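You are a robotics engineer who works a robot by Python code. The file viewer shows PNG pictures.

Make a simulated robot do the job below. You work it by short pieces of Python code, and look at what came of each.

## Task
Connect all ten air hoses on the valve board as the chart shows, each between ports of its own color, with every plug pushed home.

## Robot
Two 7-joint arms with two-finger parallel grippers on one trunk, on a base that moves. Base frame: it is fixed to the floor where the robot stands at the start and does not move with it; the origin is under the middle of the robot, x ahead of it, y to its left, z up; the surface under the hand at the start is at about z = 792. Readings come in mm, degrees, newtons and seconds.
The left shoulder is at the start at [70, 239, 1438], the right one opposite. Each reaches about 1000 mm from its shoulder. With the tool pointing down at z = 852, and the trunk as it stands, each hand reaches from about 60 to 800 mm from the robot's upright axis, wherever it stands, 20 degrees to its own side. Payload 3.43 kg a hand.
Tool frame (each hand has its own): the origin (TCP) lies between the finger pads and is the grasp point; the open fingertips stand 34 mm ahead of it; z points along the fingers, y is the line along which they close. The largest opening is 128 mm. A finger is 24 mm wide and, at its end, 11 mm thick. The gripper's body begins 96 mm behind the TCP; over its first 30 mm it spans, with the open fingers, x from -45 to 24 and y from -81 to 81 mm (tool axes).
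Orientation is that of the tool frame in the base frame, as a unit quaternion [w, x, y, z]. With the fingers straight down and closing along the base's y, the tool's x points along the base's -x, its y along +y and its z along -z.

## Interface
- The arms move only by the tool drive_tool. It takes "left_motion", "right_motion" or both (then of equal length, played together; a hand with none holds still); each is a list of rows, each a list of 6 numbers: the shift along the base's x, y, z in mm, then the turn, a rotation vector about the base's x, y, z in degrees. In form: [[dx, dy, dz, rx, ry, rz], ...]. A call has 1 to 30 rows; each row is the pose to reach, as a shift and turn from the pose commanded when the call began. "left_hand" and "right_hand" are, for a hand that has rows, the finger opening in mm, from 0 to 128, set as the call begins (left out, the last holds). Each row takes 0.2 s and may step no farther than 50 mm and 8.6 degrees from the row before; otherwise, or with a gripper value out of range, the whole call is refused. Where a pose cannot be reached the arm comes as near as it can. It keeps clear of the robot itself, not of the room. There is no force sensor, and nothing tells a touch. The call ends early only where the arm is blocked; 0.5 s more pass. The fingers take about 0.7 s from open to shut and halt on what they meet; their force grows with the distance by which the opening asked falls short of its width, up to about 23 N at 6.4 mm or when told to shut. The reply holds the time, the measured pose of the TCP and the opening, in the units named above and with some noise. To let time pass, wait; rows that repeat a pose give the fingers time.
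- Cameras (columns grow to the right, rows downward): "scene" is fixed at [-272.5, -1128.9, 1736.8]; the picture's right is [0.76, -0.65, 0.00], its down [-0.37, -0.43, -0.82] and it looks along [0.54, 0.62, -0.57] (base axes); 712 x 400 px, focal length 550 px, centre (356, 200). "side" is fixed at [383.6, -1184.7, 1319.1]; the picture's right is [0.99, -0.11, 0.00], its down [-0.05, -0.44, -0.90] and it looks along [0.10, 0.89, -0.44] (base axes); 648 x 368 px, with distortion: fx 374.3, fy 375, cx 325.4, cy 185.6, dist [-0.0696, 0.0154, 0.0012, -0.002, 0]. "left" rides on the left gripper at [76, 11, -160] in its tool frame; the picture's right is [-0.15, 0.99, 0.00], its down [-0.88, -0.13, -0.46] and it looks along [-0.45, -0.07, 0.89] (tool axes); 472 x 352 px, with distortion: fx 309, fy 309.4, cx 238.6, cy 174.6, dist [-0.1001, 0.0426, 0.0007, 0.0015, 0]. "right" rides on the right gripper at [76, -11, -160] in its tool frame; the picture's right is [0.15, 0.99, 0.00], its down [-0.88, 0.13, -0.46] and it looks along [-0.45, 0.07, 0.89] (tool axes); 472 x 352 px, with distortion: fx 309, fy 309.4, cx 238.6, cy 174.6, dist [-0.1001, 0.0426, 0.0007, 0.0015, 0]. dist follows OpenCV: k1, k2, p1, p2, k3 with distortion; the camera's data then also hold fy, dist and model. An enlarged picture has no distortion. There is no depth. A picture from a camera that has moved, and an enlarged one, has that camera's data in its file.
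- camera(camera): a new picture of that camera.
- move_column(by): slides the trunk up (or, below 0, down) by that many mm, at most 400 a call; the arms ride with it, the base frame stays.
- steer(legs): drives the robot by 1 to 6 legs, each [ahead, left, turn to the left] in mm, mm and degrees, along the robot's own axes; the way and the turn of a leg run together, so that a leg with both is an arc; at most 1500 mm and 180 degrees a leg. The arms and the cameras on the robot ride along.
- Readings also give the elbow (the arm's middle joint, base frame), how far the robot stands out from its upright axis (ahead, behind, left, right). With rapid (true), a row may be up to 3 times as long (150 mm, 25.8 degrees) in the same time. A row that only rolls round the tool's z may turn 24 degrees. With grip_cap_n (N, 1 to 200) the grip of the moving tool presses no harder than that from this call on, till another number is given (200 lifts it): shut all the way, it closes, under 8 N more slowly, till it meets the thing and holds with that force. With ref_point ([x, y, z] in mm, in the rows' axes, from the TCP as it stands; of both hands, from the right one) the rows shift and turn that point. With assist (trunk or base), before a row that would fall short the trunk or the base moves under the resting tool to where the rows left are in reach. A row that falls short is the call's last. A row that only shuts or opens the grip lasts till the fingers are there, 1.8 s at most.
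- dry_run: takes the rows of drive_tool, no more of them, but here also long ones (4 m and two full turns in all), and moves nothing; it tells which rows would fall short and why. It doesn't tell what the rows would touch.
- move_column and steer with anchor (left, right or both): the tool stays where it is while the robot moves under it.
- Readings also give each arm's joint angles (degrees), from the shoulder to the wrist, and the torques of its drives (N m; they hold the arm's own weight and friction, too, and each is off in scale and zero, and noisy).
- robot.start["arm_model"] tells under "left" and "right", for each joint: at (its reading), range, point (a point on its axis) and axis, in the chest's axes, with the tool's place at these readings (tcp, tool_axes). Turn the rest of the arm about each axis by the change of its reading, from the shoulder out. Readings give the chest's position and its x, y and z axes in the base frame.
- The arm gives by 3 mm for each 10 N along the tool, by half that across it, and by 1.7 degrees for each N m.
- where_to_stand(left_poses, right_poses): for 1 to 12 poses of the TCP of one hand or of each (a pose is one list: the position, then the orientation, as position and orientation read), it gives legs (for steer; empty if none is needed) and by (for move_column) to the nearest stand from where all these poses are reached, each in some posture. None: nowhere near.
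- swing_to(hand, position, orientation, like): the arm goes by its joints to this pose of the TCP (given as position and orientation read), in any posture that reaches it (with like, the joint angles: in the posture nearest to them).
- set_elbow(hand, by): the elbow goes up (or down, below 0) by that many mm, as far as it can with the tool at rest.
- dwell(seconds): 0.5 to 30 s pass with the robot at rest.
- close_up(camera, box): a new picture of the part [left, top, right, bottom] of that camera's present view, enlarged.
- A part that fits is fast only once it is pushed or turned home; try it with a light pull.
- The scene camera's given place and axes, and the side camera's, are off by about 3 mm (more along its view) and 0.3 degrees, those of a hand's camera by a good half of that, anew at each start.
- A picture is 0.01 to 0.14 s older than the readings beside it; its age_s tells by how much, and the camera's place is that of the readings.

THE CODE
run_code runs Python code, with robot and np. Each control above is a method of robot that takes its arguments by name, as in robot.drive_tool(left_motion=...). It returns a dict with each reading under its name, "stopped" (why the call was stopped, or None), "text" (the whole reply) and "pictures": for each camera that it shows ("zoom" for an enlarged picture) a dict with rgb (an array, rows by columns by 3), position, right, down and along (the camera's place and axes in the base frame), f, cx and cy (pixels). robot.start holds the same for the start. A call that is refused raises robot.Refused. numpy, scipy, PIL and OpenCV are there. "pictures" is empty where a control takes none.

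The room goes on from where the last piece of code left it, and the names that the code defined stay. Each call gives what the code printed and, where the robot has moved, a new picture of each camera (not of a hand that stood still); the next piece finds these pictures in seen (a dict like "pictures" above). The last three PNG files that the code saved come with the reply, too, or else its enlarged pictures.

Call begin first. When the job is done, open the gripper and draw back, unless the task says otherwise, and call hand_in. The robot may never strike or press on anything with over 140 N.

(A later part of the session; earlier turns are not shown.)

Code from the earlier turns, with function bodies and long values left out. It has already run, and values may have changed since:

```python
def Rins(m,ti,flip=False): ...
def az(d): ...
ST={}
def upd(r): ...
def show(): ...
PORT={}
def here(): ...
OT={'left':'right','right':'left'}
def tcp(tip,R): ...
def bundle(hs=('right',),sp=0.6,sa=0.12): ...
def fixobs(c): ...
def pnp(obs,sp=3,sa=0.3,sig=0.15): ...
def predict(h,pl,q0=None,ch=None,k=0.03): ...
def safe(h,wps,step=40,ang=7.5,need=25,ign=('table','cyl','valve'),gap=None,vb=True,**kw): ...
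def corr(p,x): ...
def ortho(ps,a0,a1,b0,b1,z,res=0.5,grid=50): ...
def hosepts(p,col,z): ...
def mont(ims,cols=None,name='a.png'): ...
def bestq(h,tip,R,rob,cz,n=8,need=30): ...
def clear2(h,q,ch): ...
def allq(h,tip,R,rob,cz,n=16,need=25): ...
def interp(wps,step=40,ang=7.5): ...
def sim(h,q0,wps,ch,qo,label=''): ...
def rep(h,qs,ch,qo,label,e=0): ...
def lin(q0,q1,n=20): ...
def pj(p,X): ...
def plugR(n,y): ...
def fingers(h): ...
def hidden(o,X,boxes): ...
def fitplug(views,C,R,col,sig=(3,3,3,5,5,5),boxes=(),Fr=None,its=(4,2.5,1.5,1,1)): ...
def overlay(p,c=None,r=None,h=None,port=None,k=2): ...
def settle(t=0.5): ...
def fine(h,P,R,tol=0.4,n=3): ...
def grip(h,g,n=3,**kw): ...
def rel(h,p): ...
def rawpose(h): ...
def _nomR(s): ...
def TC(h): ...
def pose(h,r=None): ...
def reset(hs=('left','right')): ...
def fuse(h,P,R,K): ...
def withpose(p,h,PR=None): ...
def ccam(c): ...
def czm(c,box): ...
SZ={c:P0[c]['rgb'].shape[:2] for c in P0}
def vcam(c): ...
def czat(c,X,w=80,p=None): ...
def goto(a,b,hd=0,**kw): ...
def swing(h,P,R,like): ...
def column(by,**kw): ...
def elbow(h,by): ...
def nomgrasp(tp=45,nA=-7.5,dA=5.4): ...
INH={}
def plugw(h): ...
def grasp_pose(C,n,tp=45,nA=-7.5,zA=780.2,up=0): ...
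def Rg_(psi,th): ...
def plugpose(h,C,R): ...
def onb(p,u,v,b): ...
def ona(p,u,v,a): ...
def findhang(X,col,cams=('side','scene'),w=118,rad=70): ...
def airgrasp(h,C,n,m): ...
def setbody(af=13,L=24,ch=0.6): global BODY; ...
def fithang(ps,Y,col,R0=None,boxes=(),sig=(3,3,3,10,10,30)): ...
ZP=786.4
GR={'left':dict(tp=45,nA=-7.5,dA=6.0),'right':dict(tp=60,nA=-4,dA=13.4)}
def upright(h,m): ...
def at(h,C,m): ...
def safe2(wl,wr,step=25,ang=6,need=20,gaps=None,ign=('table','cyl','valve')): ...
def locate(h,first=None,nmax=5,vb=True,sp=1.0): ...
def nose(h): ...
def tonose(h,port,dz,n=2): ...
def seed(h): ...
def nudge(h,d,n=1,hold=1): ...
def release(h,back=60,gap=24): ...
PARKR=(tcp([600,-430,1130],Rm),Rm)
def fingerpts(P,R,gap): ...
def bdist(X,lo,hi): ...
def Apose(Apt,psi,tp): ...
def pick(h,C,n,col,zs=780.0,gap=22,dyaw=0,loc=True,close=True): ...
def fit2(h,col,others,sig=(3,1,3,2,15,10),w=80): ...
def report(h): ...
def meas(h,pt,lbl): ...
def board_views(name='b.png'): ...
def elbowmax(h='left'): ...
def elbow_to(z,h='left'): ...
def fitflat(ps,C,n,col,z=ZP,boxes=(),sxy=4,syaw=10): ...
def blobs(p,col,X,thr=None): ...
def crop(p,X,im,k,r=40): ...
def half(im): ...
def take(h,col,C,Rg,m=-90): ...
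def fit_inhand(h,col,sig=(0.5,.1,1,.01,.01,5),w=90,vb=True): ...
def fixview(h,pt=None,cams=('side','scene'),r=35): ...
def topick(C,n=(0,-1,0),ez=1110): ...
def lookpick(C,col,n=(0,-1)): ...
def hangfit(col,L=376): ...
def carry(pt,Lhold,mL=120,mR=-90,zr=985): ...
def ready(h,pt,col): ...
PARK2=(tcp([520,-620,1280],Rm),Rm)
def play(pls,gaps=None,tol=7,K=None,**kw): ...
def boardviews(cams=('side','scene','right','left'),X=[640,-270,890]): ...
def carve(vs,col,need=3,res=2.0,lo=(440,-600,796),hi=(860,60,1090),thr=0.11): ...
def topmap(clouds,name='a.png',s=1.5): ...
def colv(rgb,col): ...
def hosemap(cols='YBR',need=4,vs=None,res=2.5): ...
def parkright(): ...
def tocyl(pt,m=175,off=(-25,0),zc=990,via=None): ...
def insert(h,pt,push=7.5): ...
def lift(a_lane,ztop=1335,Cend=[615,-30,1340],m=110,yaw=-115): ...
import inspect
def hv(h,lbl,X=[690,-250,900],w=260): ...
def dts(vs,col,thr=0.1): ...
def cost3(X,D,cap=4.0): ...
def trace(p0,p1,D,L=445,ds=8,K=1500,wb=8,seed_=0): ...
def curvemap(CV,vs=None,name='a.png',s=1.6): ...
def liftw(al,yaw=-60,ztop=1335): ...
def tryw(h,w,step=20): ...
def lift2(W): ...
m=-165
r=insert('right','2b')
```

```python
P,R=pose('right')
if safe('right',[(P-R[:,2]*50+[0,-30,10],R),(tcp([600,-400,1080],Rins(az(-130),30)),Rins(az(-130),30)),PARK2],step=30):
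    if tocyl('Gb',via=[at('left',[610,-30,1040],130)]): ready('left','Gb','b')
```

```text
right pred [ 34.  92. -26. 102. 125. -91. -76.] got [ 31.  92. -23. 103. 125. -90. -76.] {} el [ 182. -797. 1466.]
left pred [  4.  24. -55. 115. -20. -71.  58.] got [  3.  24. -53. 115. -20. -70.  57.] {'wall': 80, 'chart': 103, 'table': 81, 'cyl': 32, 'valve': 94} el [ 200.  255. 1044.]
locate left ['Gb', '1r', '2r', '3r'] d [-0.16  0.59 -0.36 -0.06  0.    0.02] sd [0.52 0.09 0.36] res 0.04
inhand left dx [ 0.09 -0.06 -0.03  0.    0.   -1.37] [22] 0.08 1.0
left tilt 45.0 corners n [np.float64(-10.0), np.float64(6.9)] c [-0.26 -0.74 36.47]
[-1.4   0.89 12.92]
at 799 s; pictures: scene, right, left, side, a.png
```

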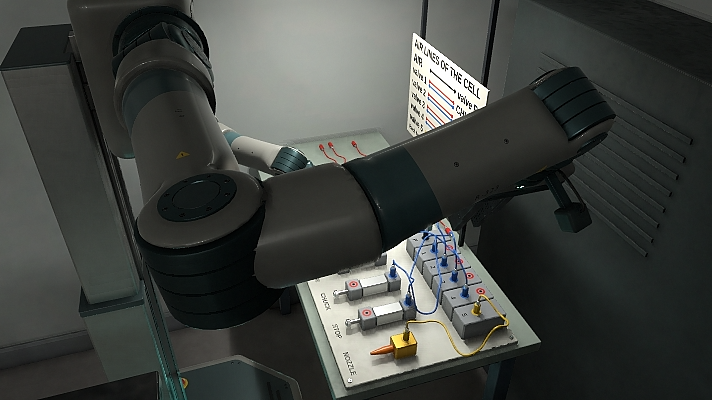

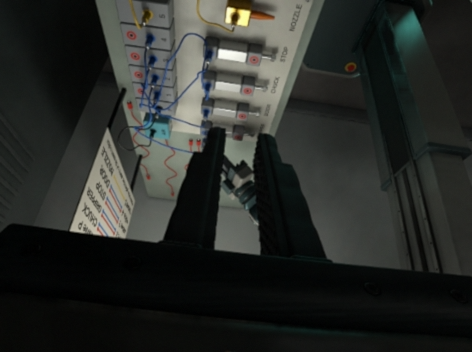

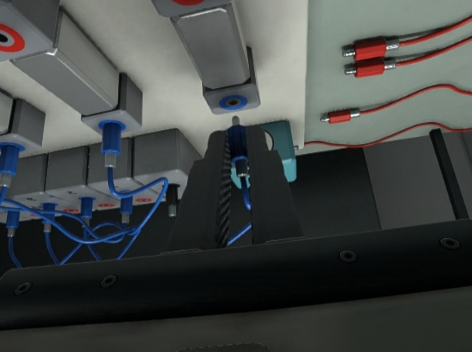

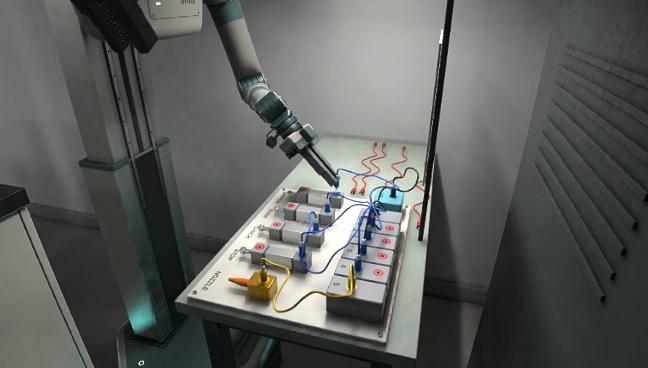

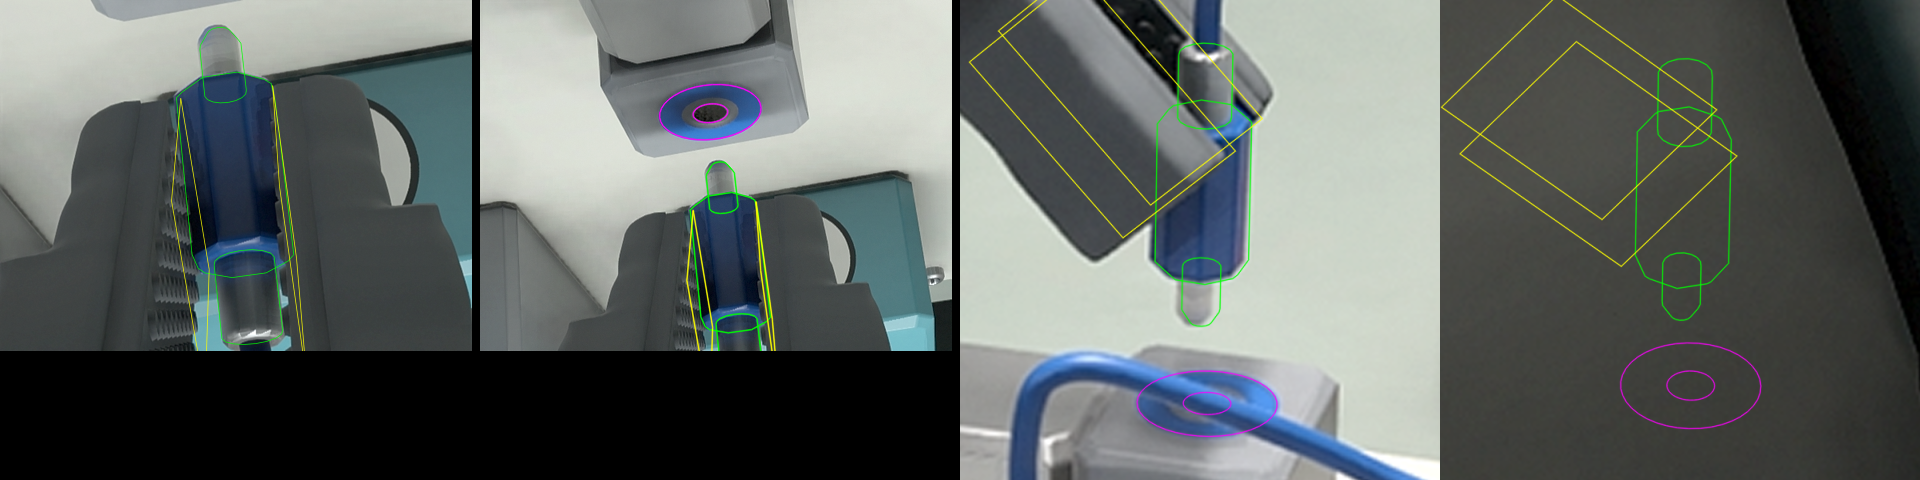

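```python
try:
    fit2('left','b'); report('left')
except Exception as e: print(e)
r=insert('left','Gb'); print(r)
```

```text
fit2() missing 1 required positional argument: 'others'
locate left ['Gb', '1r', '2r', '3r'] d [ 0.34  0.21 -0.42  0.01  0.03  0.02] sd [0.53 0.09 0.35] res 0.02
above [0.32 0.23 3.57]
in cmd -4.0 nose [ 1.63  0.42 -2.19] dtq [-0.6 -0.4 -0.9 -0.7  0.7  0.1  0.1]
push cmd -16.5 nose [ 0.88 -0.1  -9.85] dtq [-3.8 -0.2 -2.5 -4.7  2.1 -0.4  0.1]
no rings
pull cmd -6.3 nose [ 1.57 -0.84 -6.8 ] dtq [ 5.  -3.3  2.   4.  -1.1  1.3  0.1]
False
at 807 s; pictures: scene, left, side, i.png
```

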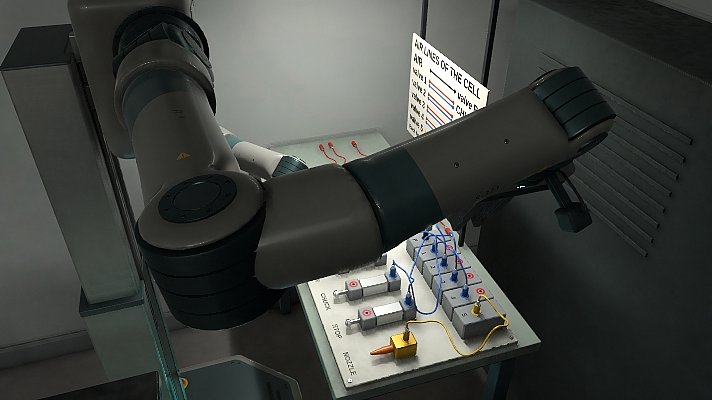

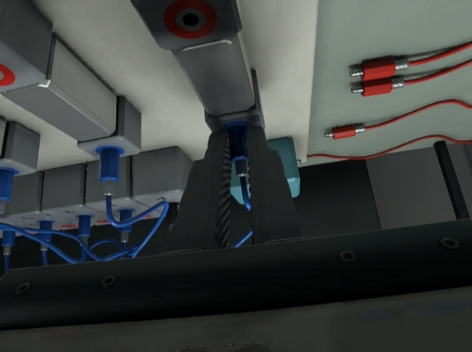

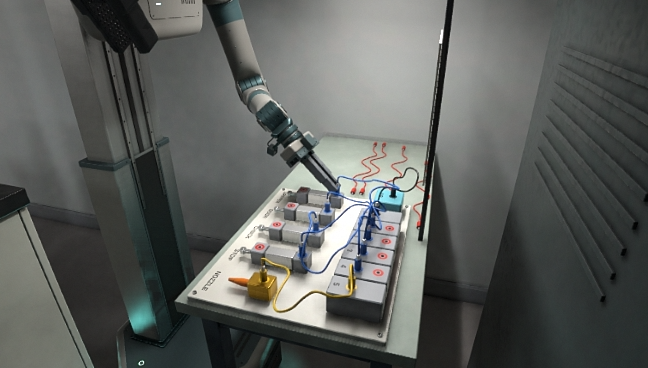

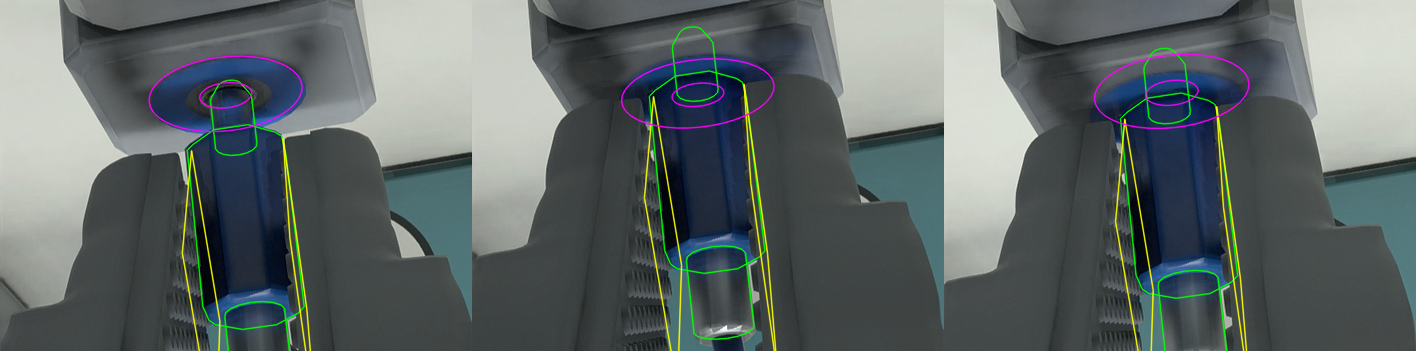

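```python
release('left',90); settle(1); locate('left')
def seated(pt,cams,w=70):
    col=pt[-1]; C=PORT[pt]+[0,0,12]; Rg=plugR([0,0,-1],[0,1.,0]); ps=[czat(c,C,w if c in OT else SZ[c][1]/5.5) for c in cams]
    C1,Rg1,info=fitplug(ps,C,Rg,col,sig=(.3,.3,3,.5,.5,20),its=(4,3,2,1.5,1,1))
    print(pt,(C1-C).round(2),info['med'],info['inl'])
    return [crop(p,C,overlay(p,C,Rg1,None,PORT[pt],k=3),3) for p in ps]
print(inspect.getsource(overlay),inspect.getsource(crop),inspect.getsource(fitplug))
mont(seated('Gb',['left'])+seated('Db',['left']))
```

```text
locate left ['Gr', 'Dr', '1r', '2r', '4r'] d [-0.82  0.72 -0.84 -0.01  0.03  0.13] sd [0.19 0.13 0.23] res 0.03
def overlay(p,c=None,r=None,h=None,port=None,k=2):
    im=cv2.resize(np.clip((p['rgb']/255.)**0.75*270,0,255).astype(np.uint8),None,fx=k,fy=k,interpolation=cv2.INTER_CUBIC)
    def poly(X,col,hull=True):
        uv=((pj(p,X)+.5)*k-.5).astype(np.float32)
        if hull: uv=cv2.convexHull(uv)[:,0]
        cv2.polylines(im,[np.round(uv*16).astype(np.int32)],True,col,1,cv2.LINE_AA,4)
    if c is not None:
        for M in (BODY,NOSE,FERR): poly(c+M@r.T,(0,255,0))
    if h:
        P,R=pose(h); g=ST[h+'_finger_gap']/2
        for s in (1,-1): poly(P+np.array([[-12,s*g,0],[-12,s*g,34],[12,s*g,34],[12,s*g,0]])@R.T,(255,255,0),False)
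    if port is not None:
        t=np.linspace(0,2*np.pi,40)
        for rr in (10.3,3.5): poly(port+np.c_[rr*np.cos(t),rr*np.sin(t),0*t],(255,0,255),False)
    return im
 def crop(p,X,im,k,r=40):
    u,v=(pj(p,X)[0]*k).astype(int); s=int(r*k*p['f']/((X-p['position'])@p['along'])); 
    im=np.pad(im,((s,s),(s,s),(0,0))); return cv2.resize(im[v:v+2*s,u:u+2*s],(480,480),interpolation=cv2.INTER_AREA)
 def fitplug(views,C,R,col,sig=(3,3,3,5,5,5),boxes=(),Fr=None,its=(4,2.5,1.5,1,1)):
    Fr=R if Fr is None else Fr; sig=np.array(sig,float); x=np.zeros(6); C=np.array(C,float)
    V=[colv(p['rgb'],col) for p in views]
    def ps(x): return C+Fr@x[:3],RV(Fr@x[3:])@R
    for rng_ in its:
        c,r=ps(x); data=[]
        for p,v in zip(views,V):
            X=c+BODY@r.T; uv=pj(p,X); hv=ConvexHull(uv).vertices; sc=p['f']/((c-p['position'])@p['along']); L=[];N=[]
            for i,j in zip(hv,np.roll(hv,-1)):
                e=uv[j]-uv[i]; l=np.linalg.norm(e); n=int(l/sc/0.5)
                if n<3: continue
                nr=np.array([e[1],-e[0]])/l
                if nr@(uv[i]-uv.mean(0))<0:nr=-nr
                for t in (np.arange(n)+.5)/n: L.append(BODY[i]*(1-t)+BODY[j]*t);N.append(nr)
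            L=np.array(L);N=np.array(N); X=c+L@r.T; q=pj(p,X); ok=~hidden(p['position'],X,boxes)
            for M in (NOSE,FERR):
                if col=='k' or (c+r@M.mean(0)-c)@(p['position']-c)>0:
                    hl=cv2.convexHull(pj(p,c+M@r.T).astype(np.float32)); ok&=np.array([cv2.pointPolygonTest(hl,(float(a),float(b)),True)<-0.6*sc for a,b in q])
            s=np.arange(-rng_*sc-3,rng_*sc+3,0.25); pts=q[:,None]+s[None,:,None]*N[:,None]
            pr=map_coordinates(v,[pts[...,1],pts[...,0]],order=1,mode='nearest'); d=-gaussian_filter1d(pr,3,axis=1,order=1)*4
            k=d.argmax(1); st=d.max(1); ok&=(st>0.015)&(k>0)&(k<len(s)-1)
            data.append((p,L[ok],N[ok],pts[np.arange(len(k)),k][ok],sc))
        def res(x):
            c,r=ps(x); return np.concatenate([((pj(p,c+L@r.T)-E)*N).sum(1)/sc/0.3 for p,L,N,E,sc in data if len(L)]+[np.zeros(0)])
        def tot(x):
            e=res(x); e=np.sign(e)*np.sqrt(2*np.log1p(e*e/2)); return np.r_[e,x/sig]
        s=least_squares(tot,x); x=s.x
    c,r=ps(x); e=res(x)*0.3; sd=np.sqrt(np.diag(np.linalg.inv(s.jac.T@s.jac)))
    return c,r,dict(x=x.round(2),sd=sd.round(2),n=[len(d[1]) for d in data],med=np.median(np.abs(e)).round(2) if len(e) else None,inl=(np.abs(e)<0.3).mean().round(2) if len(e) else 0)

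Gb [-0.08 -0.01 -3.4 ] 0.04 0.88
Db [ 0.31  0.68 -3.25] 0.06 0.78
at 812 s; pictures: scene, left, side, a.png
```

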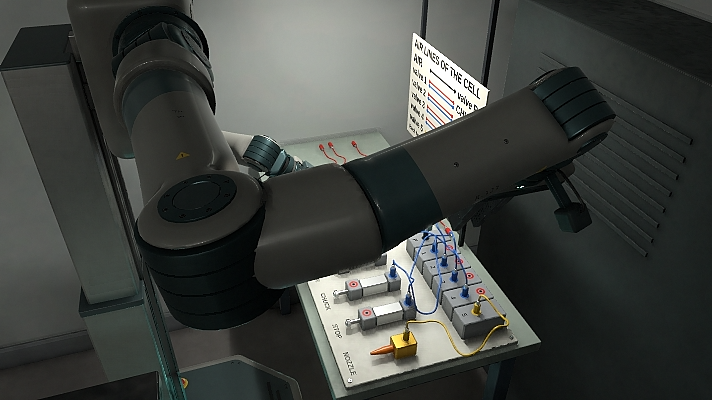

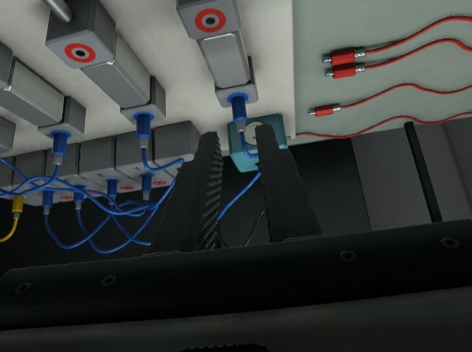

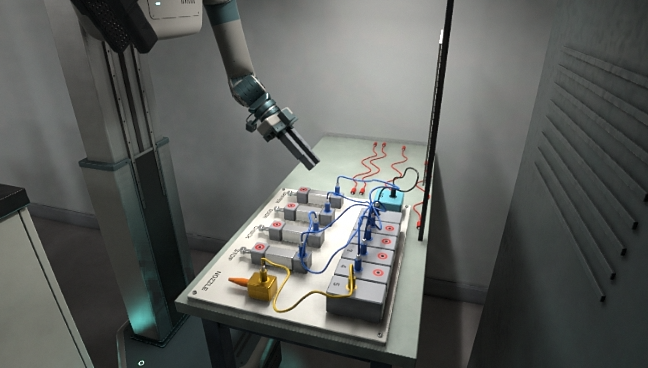

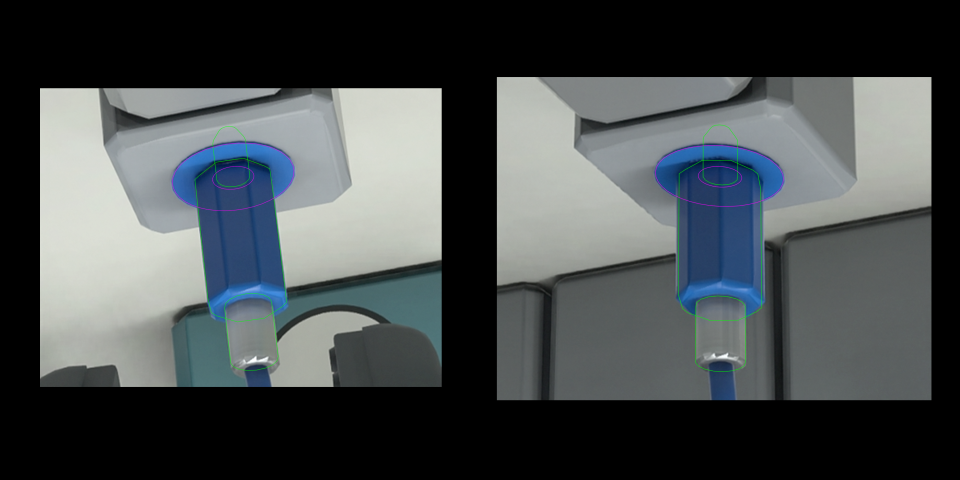

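```python
def survey():
    VS=boardviews(('side','scene'))
    safe('left',[(tcp([500,-130,1030],Rg_(145,-40)),Rg_(145,-40))],vb=False); grip('left',110); VS+=hv('left','l1',[660,-220,890],400)
    safe('left',[(tcp([620,-80,1050],Rg_(120,-30)),Rg_(120,-30))],vb=False); VS+=hv('left','l2',[680,-230,890],360)
    safe('left',[(tcp([520,-60,1060],Rg_(140,-40)),Rg_(140,-40))],vb=False)
    R=Rins(az(-90),20)
    safe('right',[PARKR,(tcp([700,-330,1090],R),R)],gap=110,vb=False); VS+=hv('right','r1',[680,-230,890],360)
    R=Rins(az(-135),25)
    safe('right',[(tcp([620,-310,1070],R),R)],gap=110,vb=False); VS+=hv('right','r2',[680,-230,890],400)
    safe('right',[PARKR],gap=60,vb=False)
    return VS
safe('left',[(pose('left')[0]+[0,40,60],Rins(az(160),45))])
VS=survey(); D=dts(VS,'B')
CV={k:trace(k[:2],k[2:],D) for k in ['1bCb','3bSb','4bDb','2bGb']}
curvemap(CV,VS[4:])
```

```text
left pred [  2.  40. -53. 139.  -7. -73.  47.] got [  2.  40. -54. 138.  -7. -72.  48.] {'cyl': 92} el [ 195.  368. 1102.]
NOT MOVED left {} err 28.2 [ 21.  37. -53. 144.  22. -87.  34.]
at 830 s; pictures: scene, right, left, side, a.png, v.png
```

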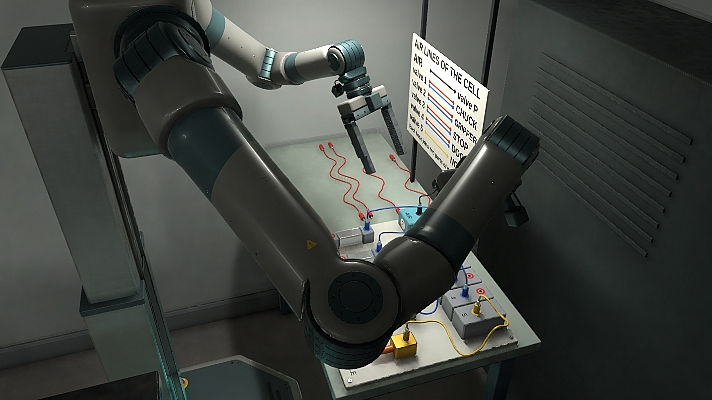

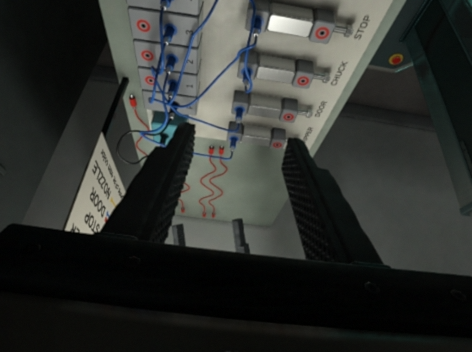

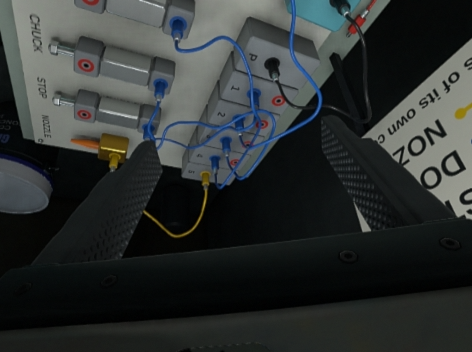

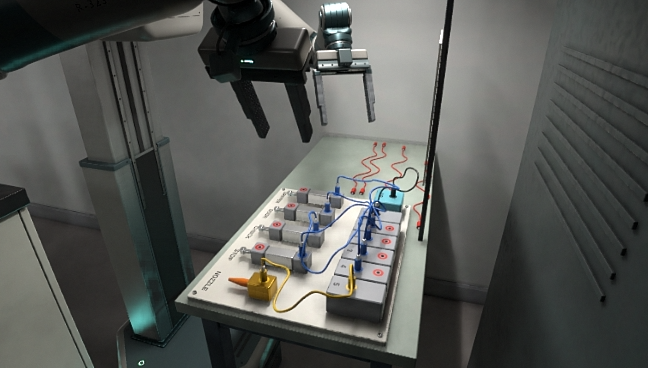

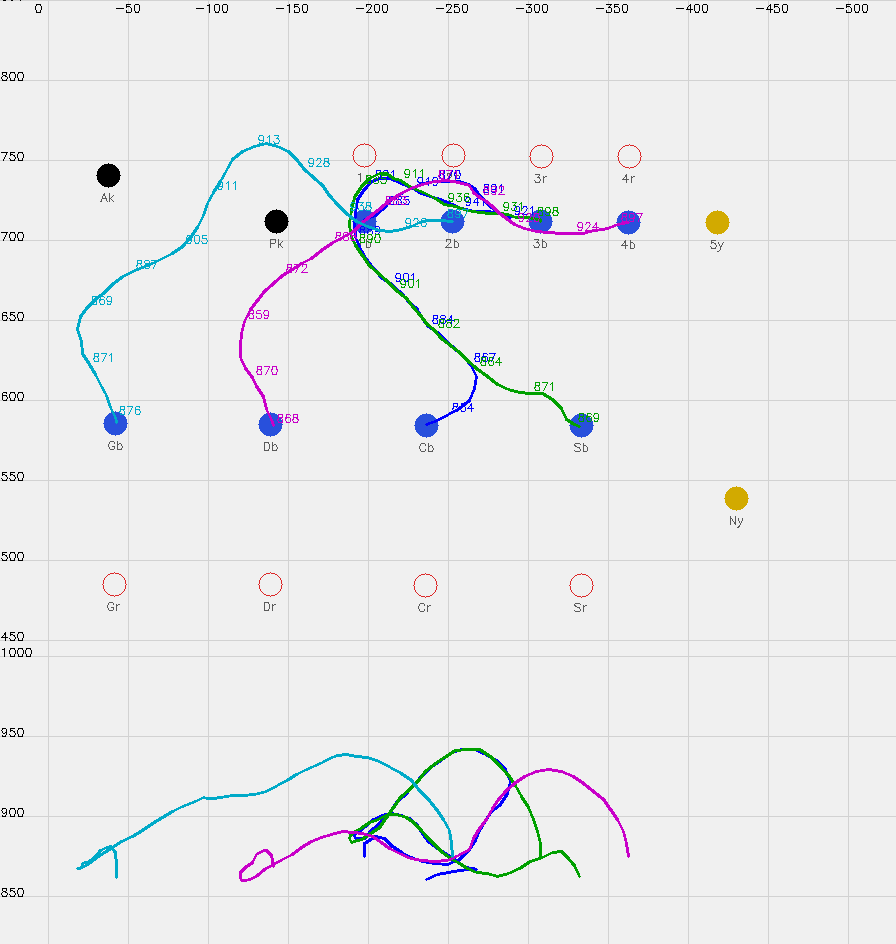

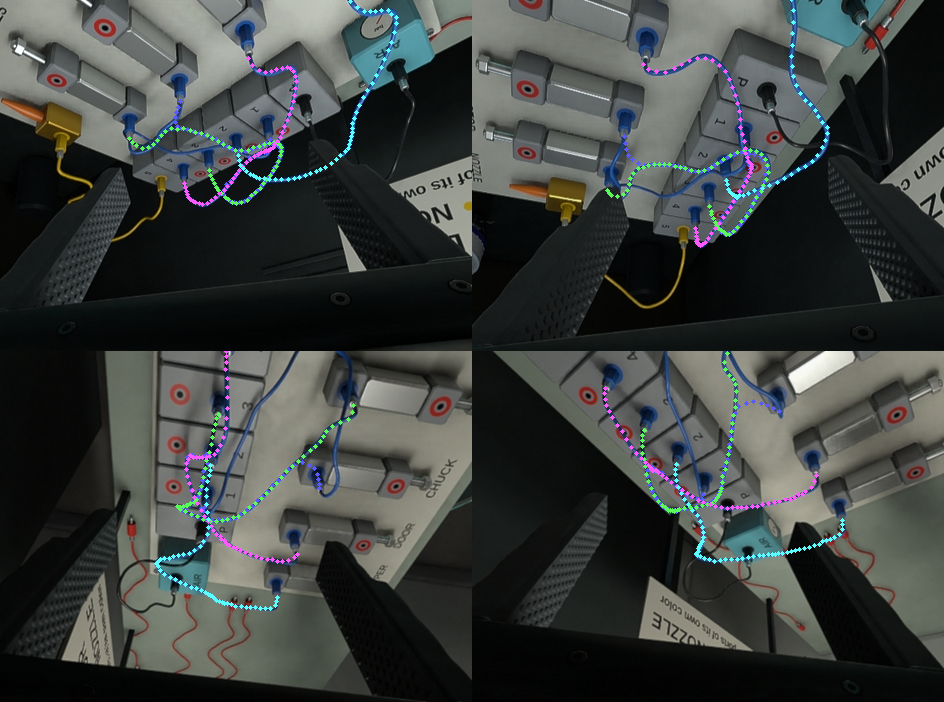

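```python
INH['left']=nomgrasp(**GR['left'])
for pt in ['Cr','Gr','Sr','Dr']:
    X=PORT[pt]
    for m_ in [175,150,125]:
        print(pt,m_,end=' '); tryw('left',[at('left',[580,(X[1]-80)/2,1020],125),at('left',[X[0],X[1],960],m_),at('left',X+[0,0,12],m_)])
```

```text
Cr 175 {'table': 56, 'cyl': 7} 0.0 [ -3.  -2. -67. 101. -42. -92.  10.] [ 36.  33. -53. 131.  47. -70.  63.] [ -3.   2. -66. 101. -42. -76.  63.]
Cr 150 {'table': 56, 'cyl': 7} 0.0 [  2.  10. -67. 108. -23. -82.  10.] [ 36.  33. -53. 131.  47. -63.  44.] [  2.  13. -67. 108. -23. -63.  44.]
Cr 125 {'table': 56, 'cyl': 7} 0.0 [ 10.  20. -67. 110.   4. -81.  10.] [ 36.  33. -53. 129.  47. -50.  19.] [ 10.  21. -67. 110.   4. -50.  18.]
Gr 175 {'wall': 111, 'table': 56, 'cyl': 7} 0.0 [-14.  19. -51. 119. -32. -83.   8.] [ 35.  43. -46. 140.  48. -61.  54.] [-14.  21. -49. 119. -32. -64.  54.]
Gr 150 {'wall': 111, 'table': 56, 'cyl': 7} 0.0 [-11.  33. -51. 120. -10. -79.   8.] [ 35.  43. -46. 140.  48. -48.  33.] [-11.  33. -47. 120. -10. -48.  33.]
Gr 125 {'wall': 83, 'table': 56, 'cyl': 7} 0.0 [  1.  36. -54. 117.  22. -79.   4.] [ 35.  48. -48. 135.  48. -35.  10.] [  1.  44. -54. 117.  22. -35.   4.]
Sr 175 {'table': 56, 'cyl': 7} 0.0 [  2. -12. -73.  86. -42. -94.  10.] [ 37.  32. -53. 126.  48. -72.  70.] [  3.  -9. -73.  86. -42. -79.  70.]
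Sr 150 {'table': 56, 'cyl': 7} 0.0 [  7.  -1. -74.  97. -26. -84.  10.] [ 37.  32. -53. 126.  48. -66.  50.] [  7.   2. -74.  97. -26. -66.  50.]
Sr 125 {'table': 56, 'cyl': 7} 0.0 [ 14.   8. -74. 101.  -1. -82.  10.] [ 37.  32. -53. 126.  48. -53.  25.] [ 14.  10. -74. 101.  -1. -53.  25.]
Dr 175 {'table': 56, 'cyl': 7} 0.0 [ -8.   8. -59. 111. -38. -88.   9.] [ 35.  36. -52. 136.  47. -66.  58.] [ -8.  12. -59. 111. -38. -71.  58.]
Dr 150 {'table': 56, 'cyl': 7} 0.0 [ -4.  22. -58. 116. -18. -80.   9.] [ 35.  36. -52. 136.  47. -56.  38.] [ -4.  23. -58. 116. -18. -56.  38.]
Dr 125 {'table': 56, 'cyl': 7} 0.0 [  5.  32. -60. 115.  12. -80.   9.] [ 35.  36. -52. 133.  47. -44.  15.] [  5.  32. -60. 115.  12. -44.  12.]
at 830 s; pictures: none, as the robot has not moved
```

```python
grip('left',24)
if topick([609,67]):
    C,Rg,info=lookpick([609,67],'r')
```

```text
left pred [  50.   32.  -52.  101.   83. -101.  110.] got [ 51.  33. -54. 102.  84. -98. 110.] {'chart': 73} el [ 465.  318. 1227.]
elbow 356 [ 441.  268. 1162.] [  41.   24.  -36.  102.   74. -114.  107.]
left pred [ 14.  34. -24.  85.  81. -76. 100.] got [ 16.  36. -29.  85.  84. -72. 101.] {'chart': 77, 'post2': 112, 'table': 80, 'cyl': 93, 'valve': 96} el [ 288.  353. 1111.]
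locate left ['Gr'] d [-0.75  0.63 -0.16  0.01  0.   -0.03] sd [0.47 0.68 0.77] res 0.01
[610.02  69.16 786.4 ] [ 0.01 -1.   -0.  ] 0.02 0.96
at 839 s; pictures: scene, left, side, b.png
```

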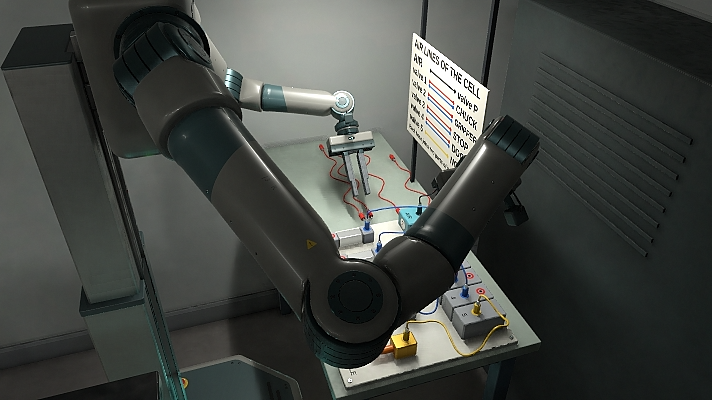

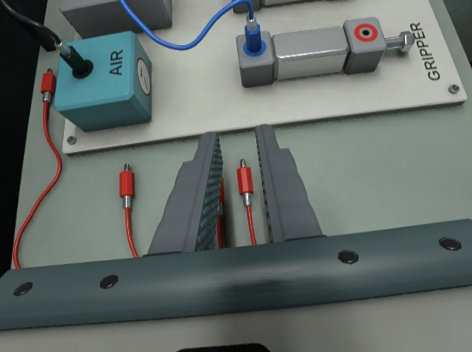

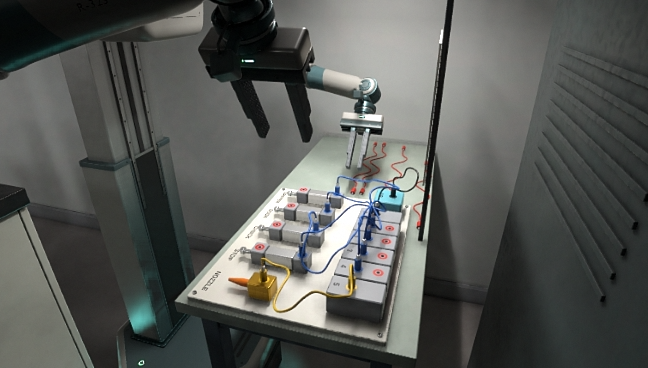

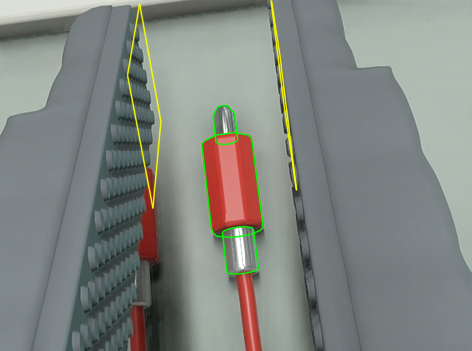

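```python
ok=pick('left',C,Rg[:,2],'r',gap=19); print(ok); report('left')
```

```text
no rings
[610.23  68.73 786.4 ] [ 0. -1. -0.] 0.01 0.97 [115]
OFF left [ 1.1 -1.3  8.9] 1.3 turn about the tool's z of: [260.0, -80.0]
trunk travel left (down, up): [-926.0, 14.0]
robot x, y, heading: [29.2, -157.0, -22.8]
stands out: [586.0, 299.0, 532.0, 695.0]
chest position: [32.0, -155.9, 1445.6]
chest axes: [[0.9225, -0.3859, -0.0007], [0.3859, 0.9225, 0.001], [0.0003, -0.0012, 1.0]]
resid [ 0.73 -1.86  0.  ] 0.04 1.0
gap 11.7
inhand left dx [0. 0. 0. 0. 0. 0.] [0] None 0
True
left tilt 45.0 corners n [np.float64(-8.0), np.float64(9.0)] c [-2.03 -0.68 35.34]
at 846 s; pictures: scene, left, side, a.png
```

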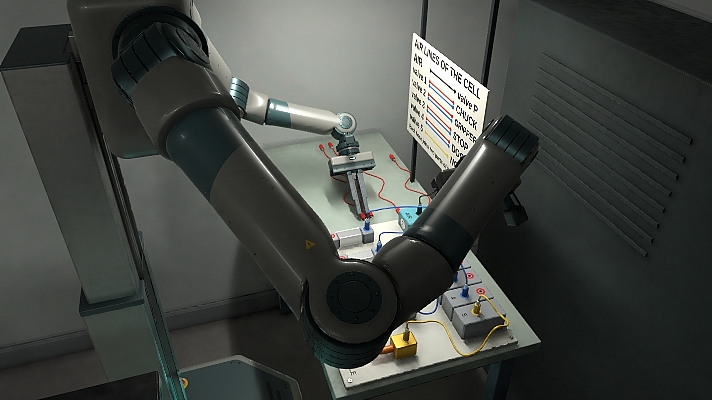

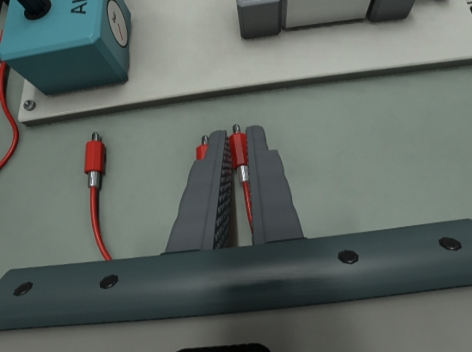

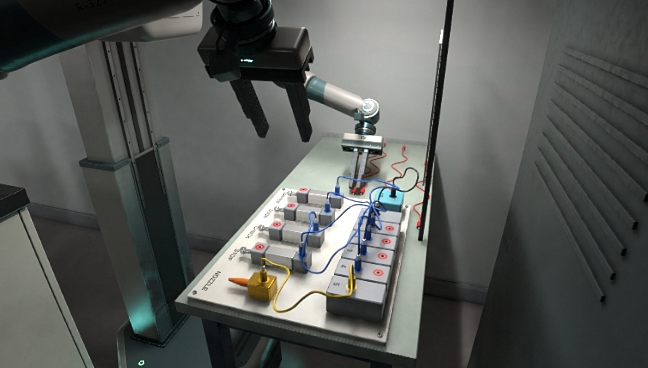

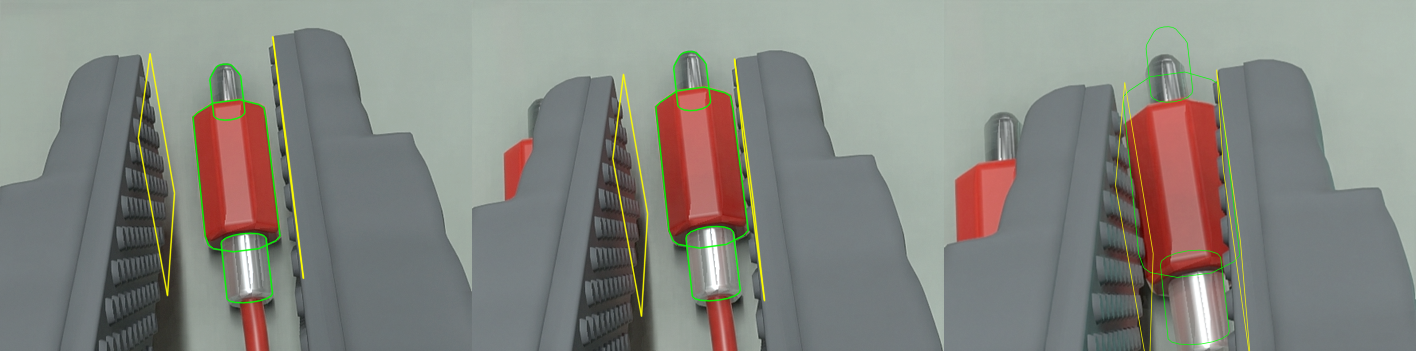

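```python
show()
P,R=pose('left'); print('A corner',P+R@[-12,0,34]); print(ST['left_joint torques'])
mont([czat('scene',np.array([620,70,795.]),80),czat('side',np.array([620,70,795.]),62),czm('left',[150,100,330,234])],2)
```

```text
left tcp [611.9  89.2 821.7] tip [612.3  64.7 798.1] z [ 0.01 -0.72 -0.7 ] x [-0.01 -0.7   0.72] gap 11.7 q [ 17.  31. -30.  71.  84. -70.  89.] el [ 298.  319. 1093.]
right tcp [ 599.9 -447.9 1160.9] tip [ 599.9 -429.9 1132. ] z [-0.    0.53 -0.85] x [ 0.   -0.85 -0.53] gap 60.3 q [ 37.  62. -33. 112.  97. -85. -52.] el [ 313. -736. 1286.]
robot [  87.7 -133.6] -0.1 chest z 1444.4 t 845.7
A corner [612.44  73.08 789.43]
[8.62, 7.13, 1.47, 1.14, -1.54, 0.87, 0.06]
at 846 s; pictures: a.png
```

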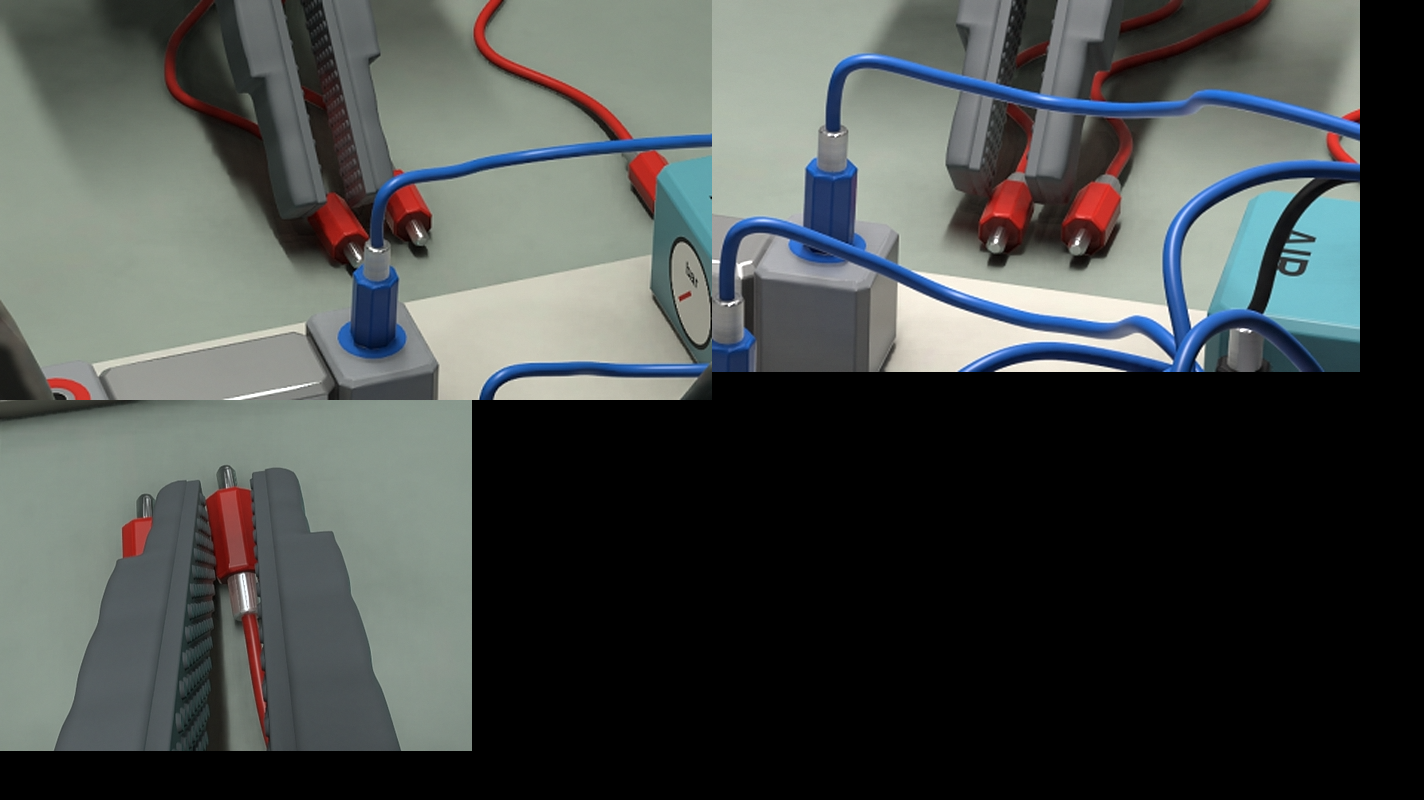

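```python
r=upd(robot.drive_tool(left_motion=[[0,0,0,0,0,0]]*4,left_hand=20)); print(r['text'][:1200]); settle(); reset(['left'])
P,R=pose('left'); print('A corner',P+R@[-12,0,34]); print(ST['left_joint torques'])
mont([czat('scene',np.array([620,70,795.]),80),czat('side',np.array([620,70,795.]),62),czm('left',[150,100,330,234])],2)
```

```text
t: 846.9
left_position: [599.5, -153.8, 813.0]
left_orientation: [-0.318, -0.512, 0.769, -0.212]
left_finger_gap: 19.9
left_joint angles: [16.9, 31.2, -30.0, 71.2, 83.6, -69.2, 88.9]
left_joint torques: [15.03, 10.75, 5.11, 4.83, 0.63, -0.1, 0.13]
left_elbow: [394.4, 176.5, 1095.4]
right_position: [381.4, -645.3, 1161.6]
right_orientation: [0.229, -0.532, 0.801, 0.153]
right_finger_gap: 60.3
right_joint angles: [36.7, 61.6, -32.5, 111.7, 97.1, -85.4, -52.1]
right_joint torques: [15.27, 12.55, 8.44, 3.09, 0.56, 0.32, -0.01]
right_elbow: [4.5, -805.0, 1284.9]
left joints allow a turn about the tool's z of: [260.0, -80.0]
trunk travel left (down, up): [-926.0, 14.0]
robot x, y, heading: [29.3, -157.1, -22.8]
stands out: [587.0, 299.0, 529.0, 696.0]
chest position: [37.0, -156.2, 1445.0]
chest axes: [[0.9224, -0.3862, -0.0032], [0.3862, 0.9224, 0.0006], [0.0027, -0.0018, 1.0]]
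A corner [612.3   73.99 780.66]
[14.0, 11.2, 5.3, 5.14, 0.75, -0.06, -0.08]
at 847 s; pictures: scene, left, side, a.png
```

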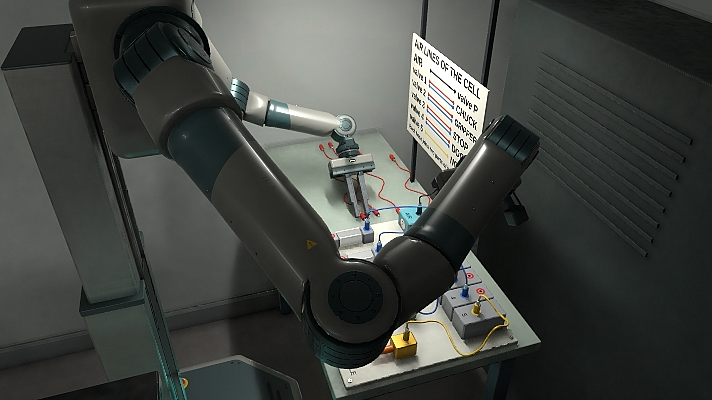

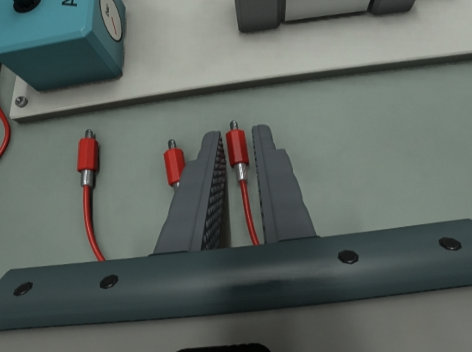

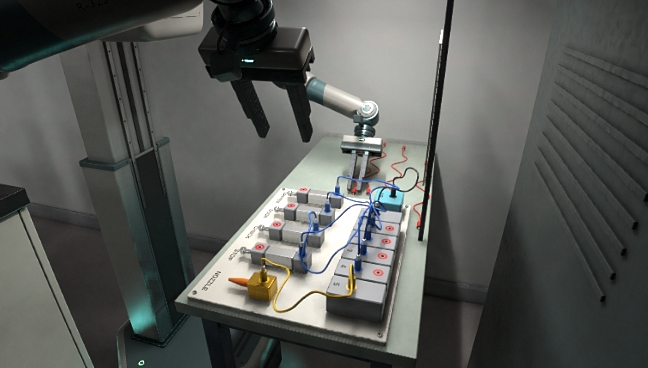

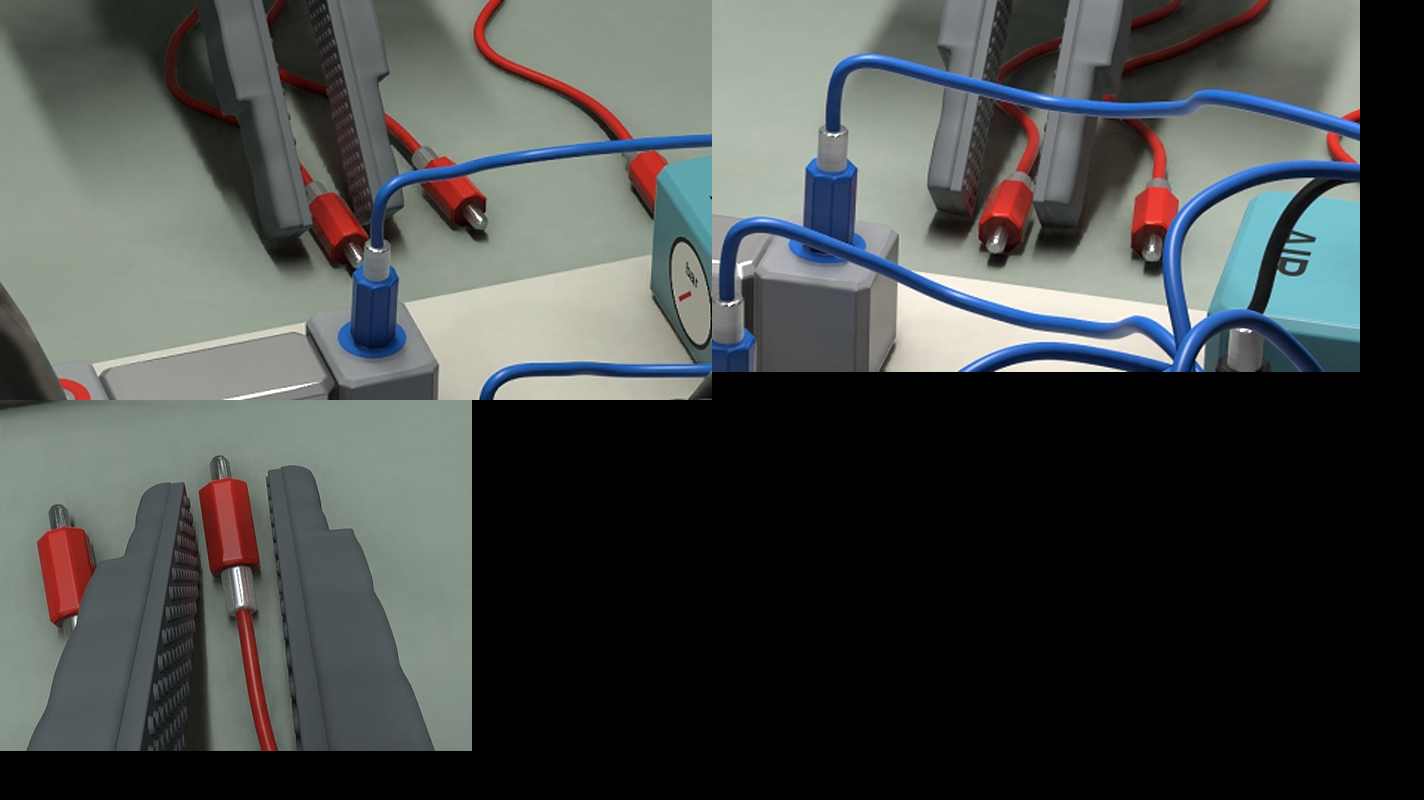

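```python
z=czat('left',[610,69,ZP],110); C,Rg,info=fitflat([z],np.array([611,68.7,ZP]),[0,-1,0],'r',ZP,fingers('left'),sxy=3); i0=overlay(z,C,Rg,'left',k=1); print(C,Rg[:,2],info['med'],info['inl'])
P2,_=grasp_pose(C,Rg[:,2],45,-8,780.3,0); d=P2-pose('left')[0]; d[2]=0; print(d.round(2))
if info['inl']>0.6 and np.linalg.norm(d)<6:
    nudge('left',d+[0,0,1.5],2); nudge('left',[0,0,-1.5],1); settle(); grip('left',0); settle(); print(ST['left_finger_gap'])
    INH['left']=nomgrasp(**GR['left']); i1=half(fit_inhand('left','r')); report('left'); mont([i0,i1])
else: mont([i0])
```

```text
[614.3   66.83 786.4 ] [ 0.04 -1.   -0.  ] 0.04 0.99
[1.01 0.85 0.  ]
12.0
inhand left dx [ 0.1  -0.07  0.08  0.    0.   -1.65] [21] 0.11 1.0
left tilt 45.0 corners n [np.float64(-8.1), np.float64(8.9)] c [-1.9  -0.75 35.33]
at 851 s; pictures: scene, left, side, a.png
```

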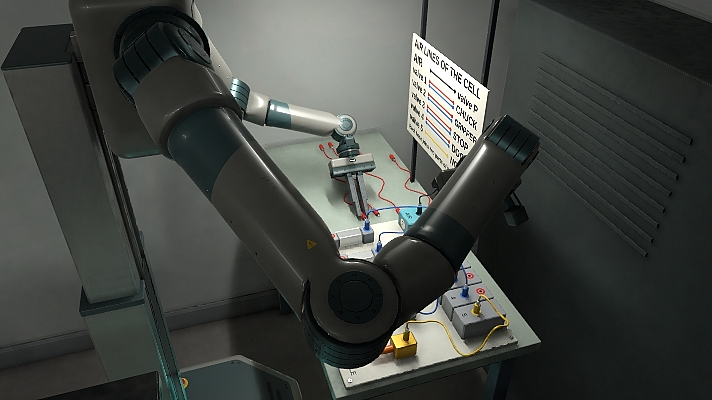

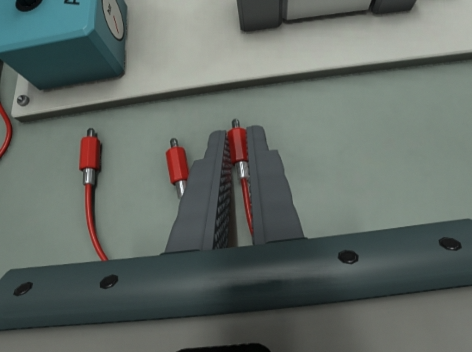

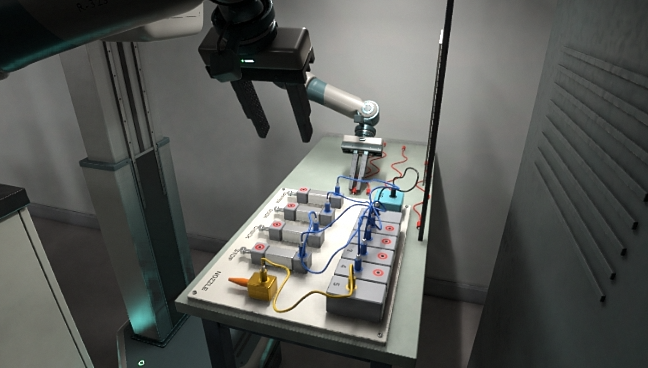

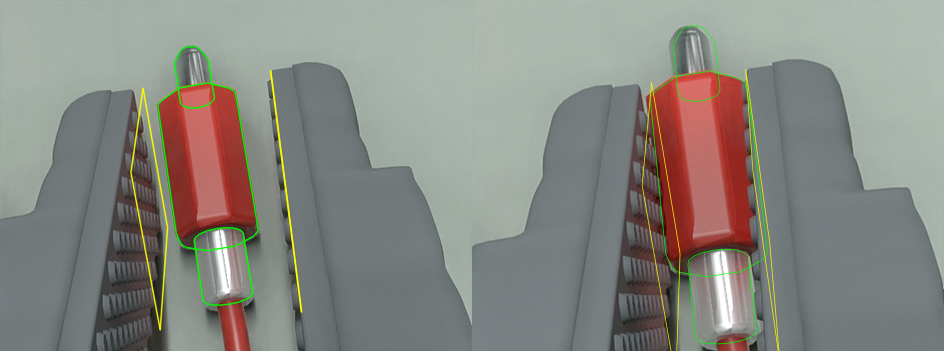

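```python
if lift(570):
    settle(3); r=hangfit('r')
```

```text
left pred [ 65.  50. -43. 109. 122. -96. 128.] got [  60.   47.  -34.  109.  120. -101.  131.] {'wall': 62, 'chart': 110, 'post2': 113, 'table': 21, 'cyl': 83, 'valve': 88, 'lamp': 109} el [ 437.  410. 1315.]
left pred [ 77.  54. -56. 129.  95. -68.   4.] got [ 69.  50. -45. 129.  94. -76.   4.] {'wall': 52, 'post2': 117, 'lamp': 38} el [ 442.  424. 1358.]
[646.9  -49.57 965.5 ] [-0.05 -0.05 -1.  ] 0.06 0.9 0.34
at 872 s; pictures: scene, left, side, b.png
```

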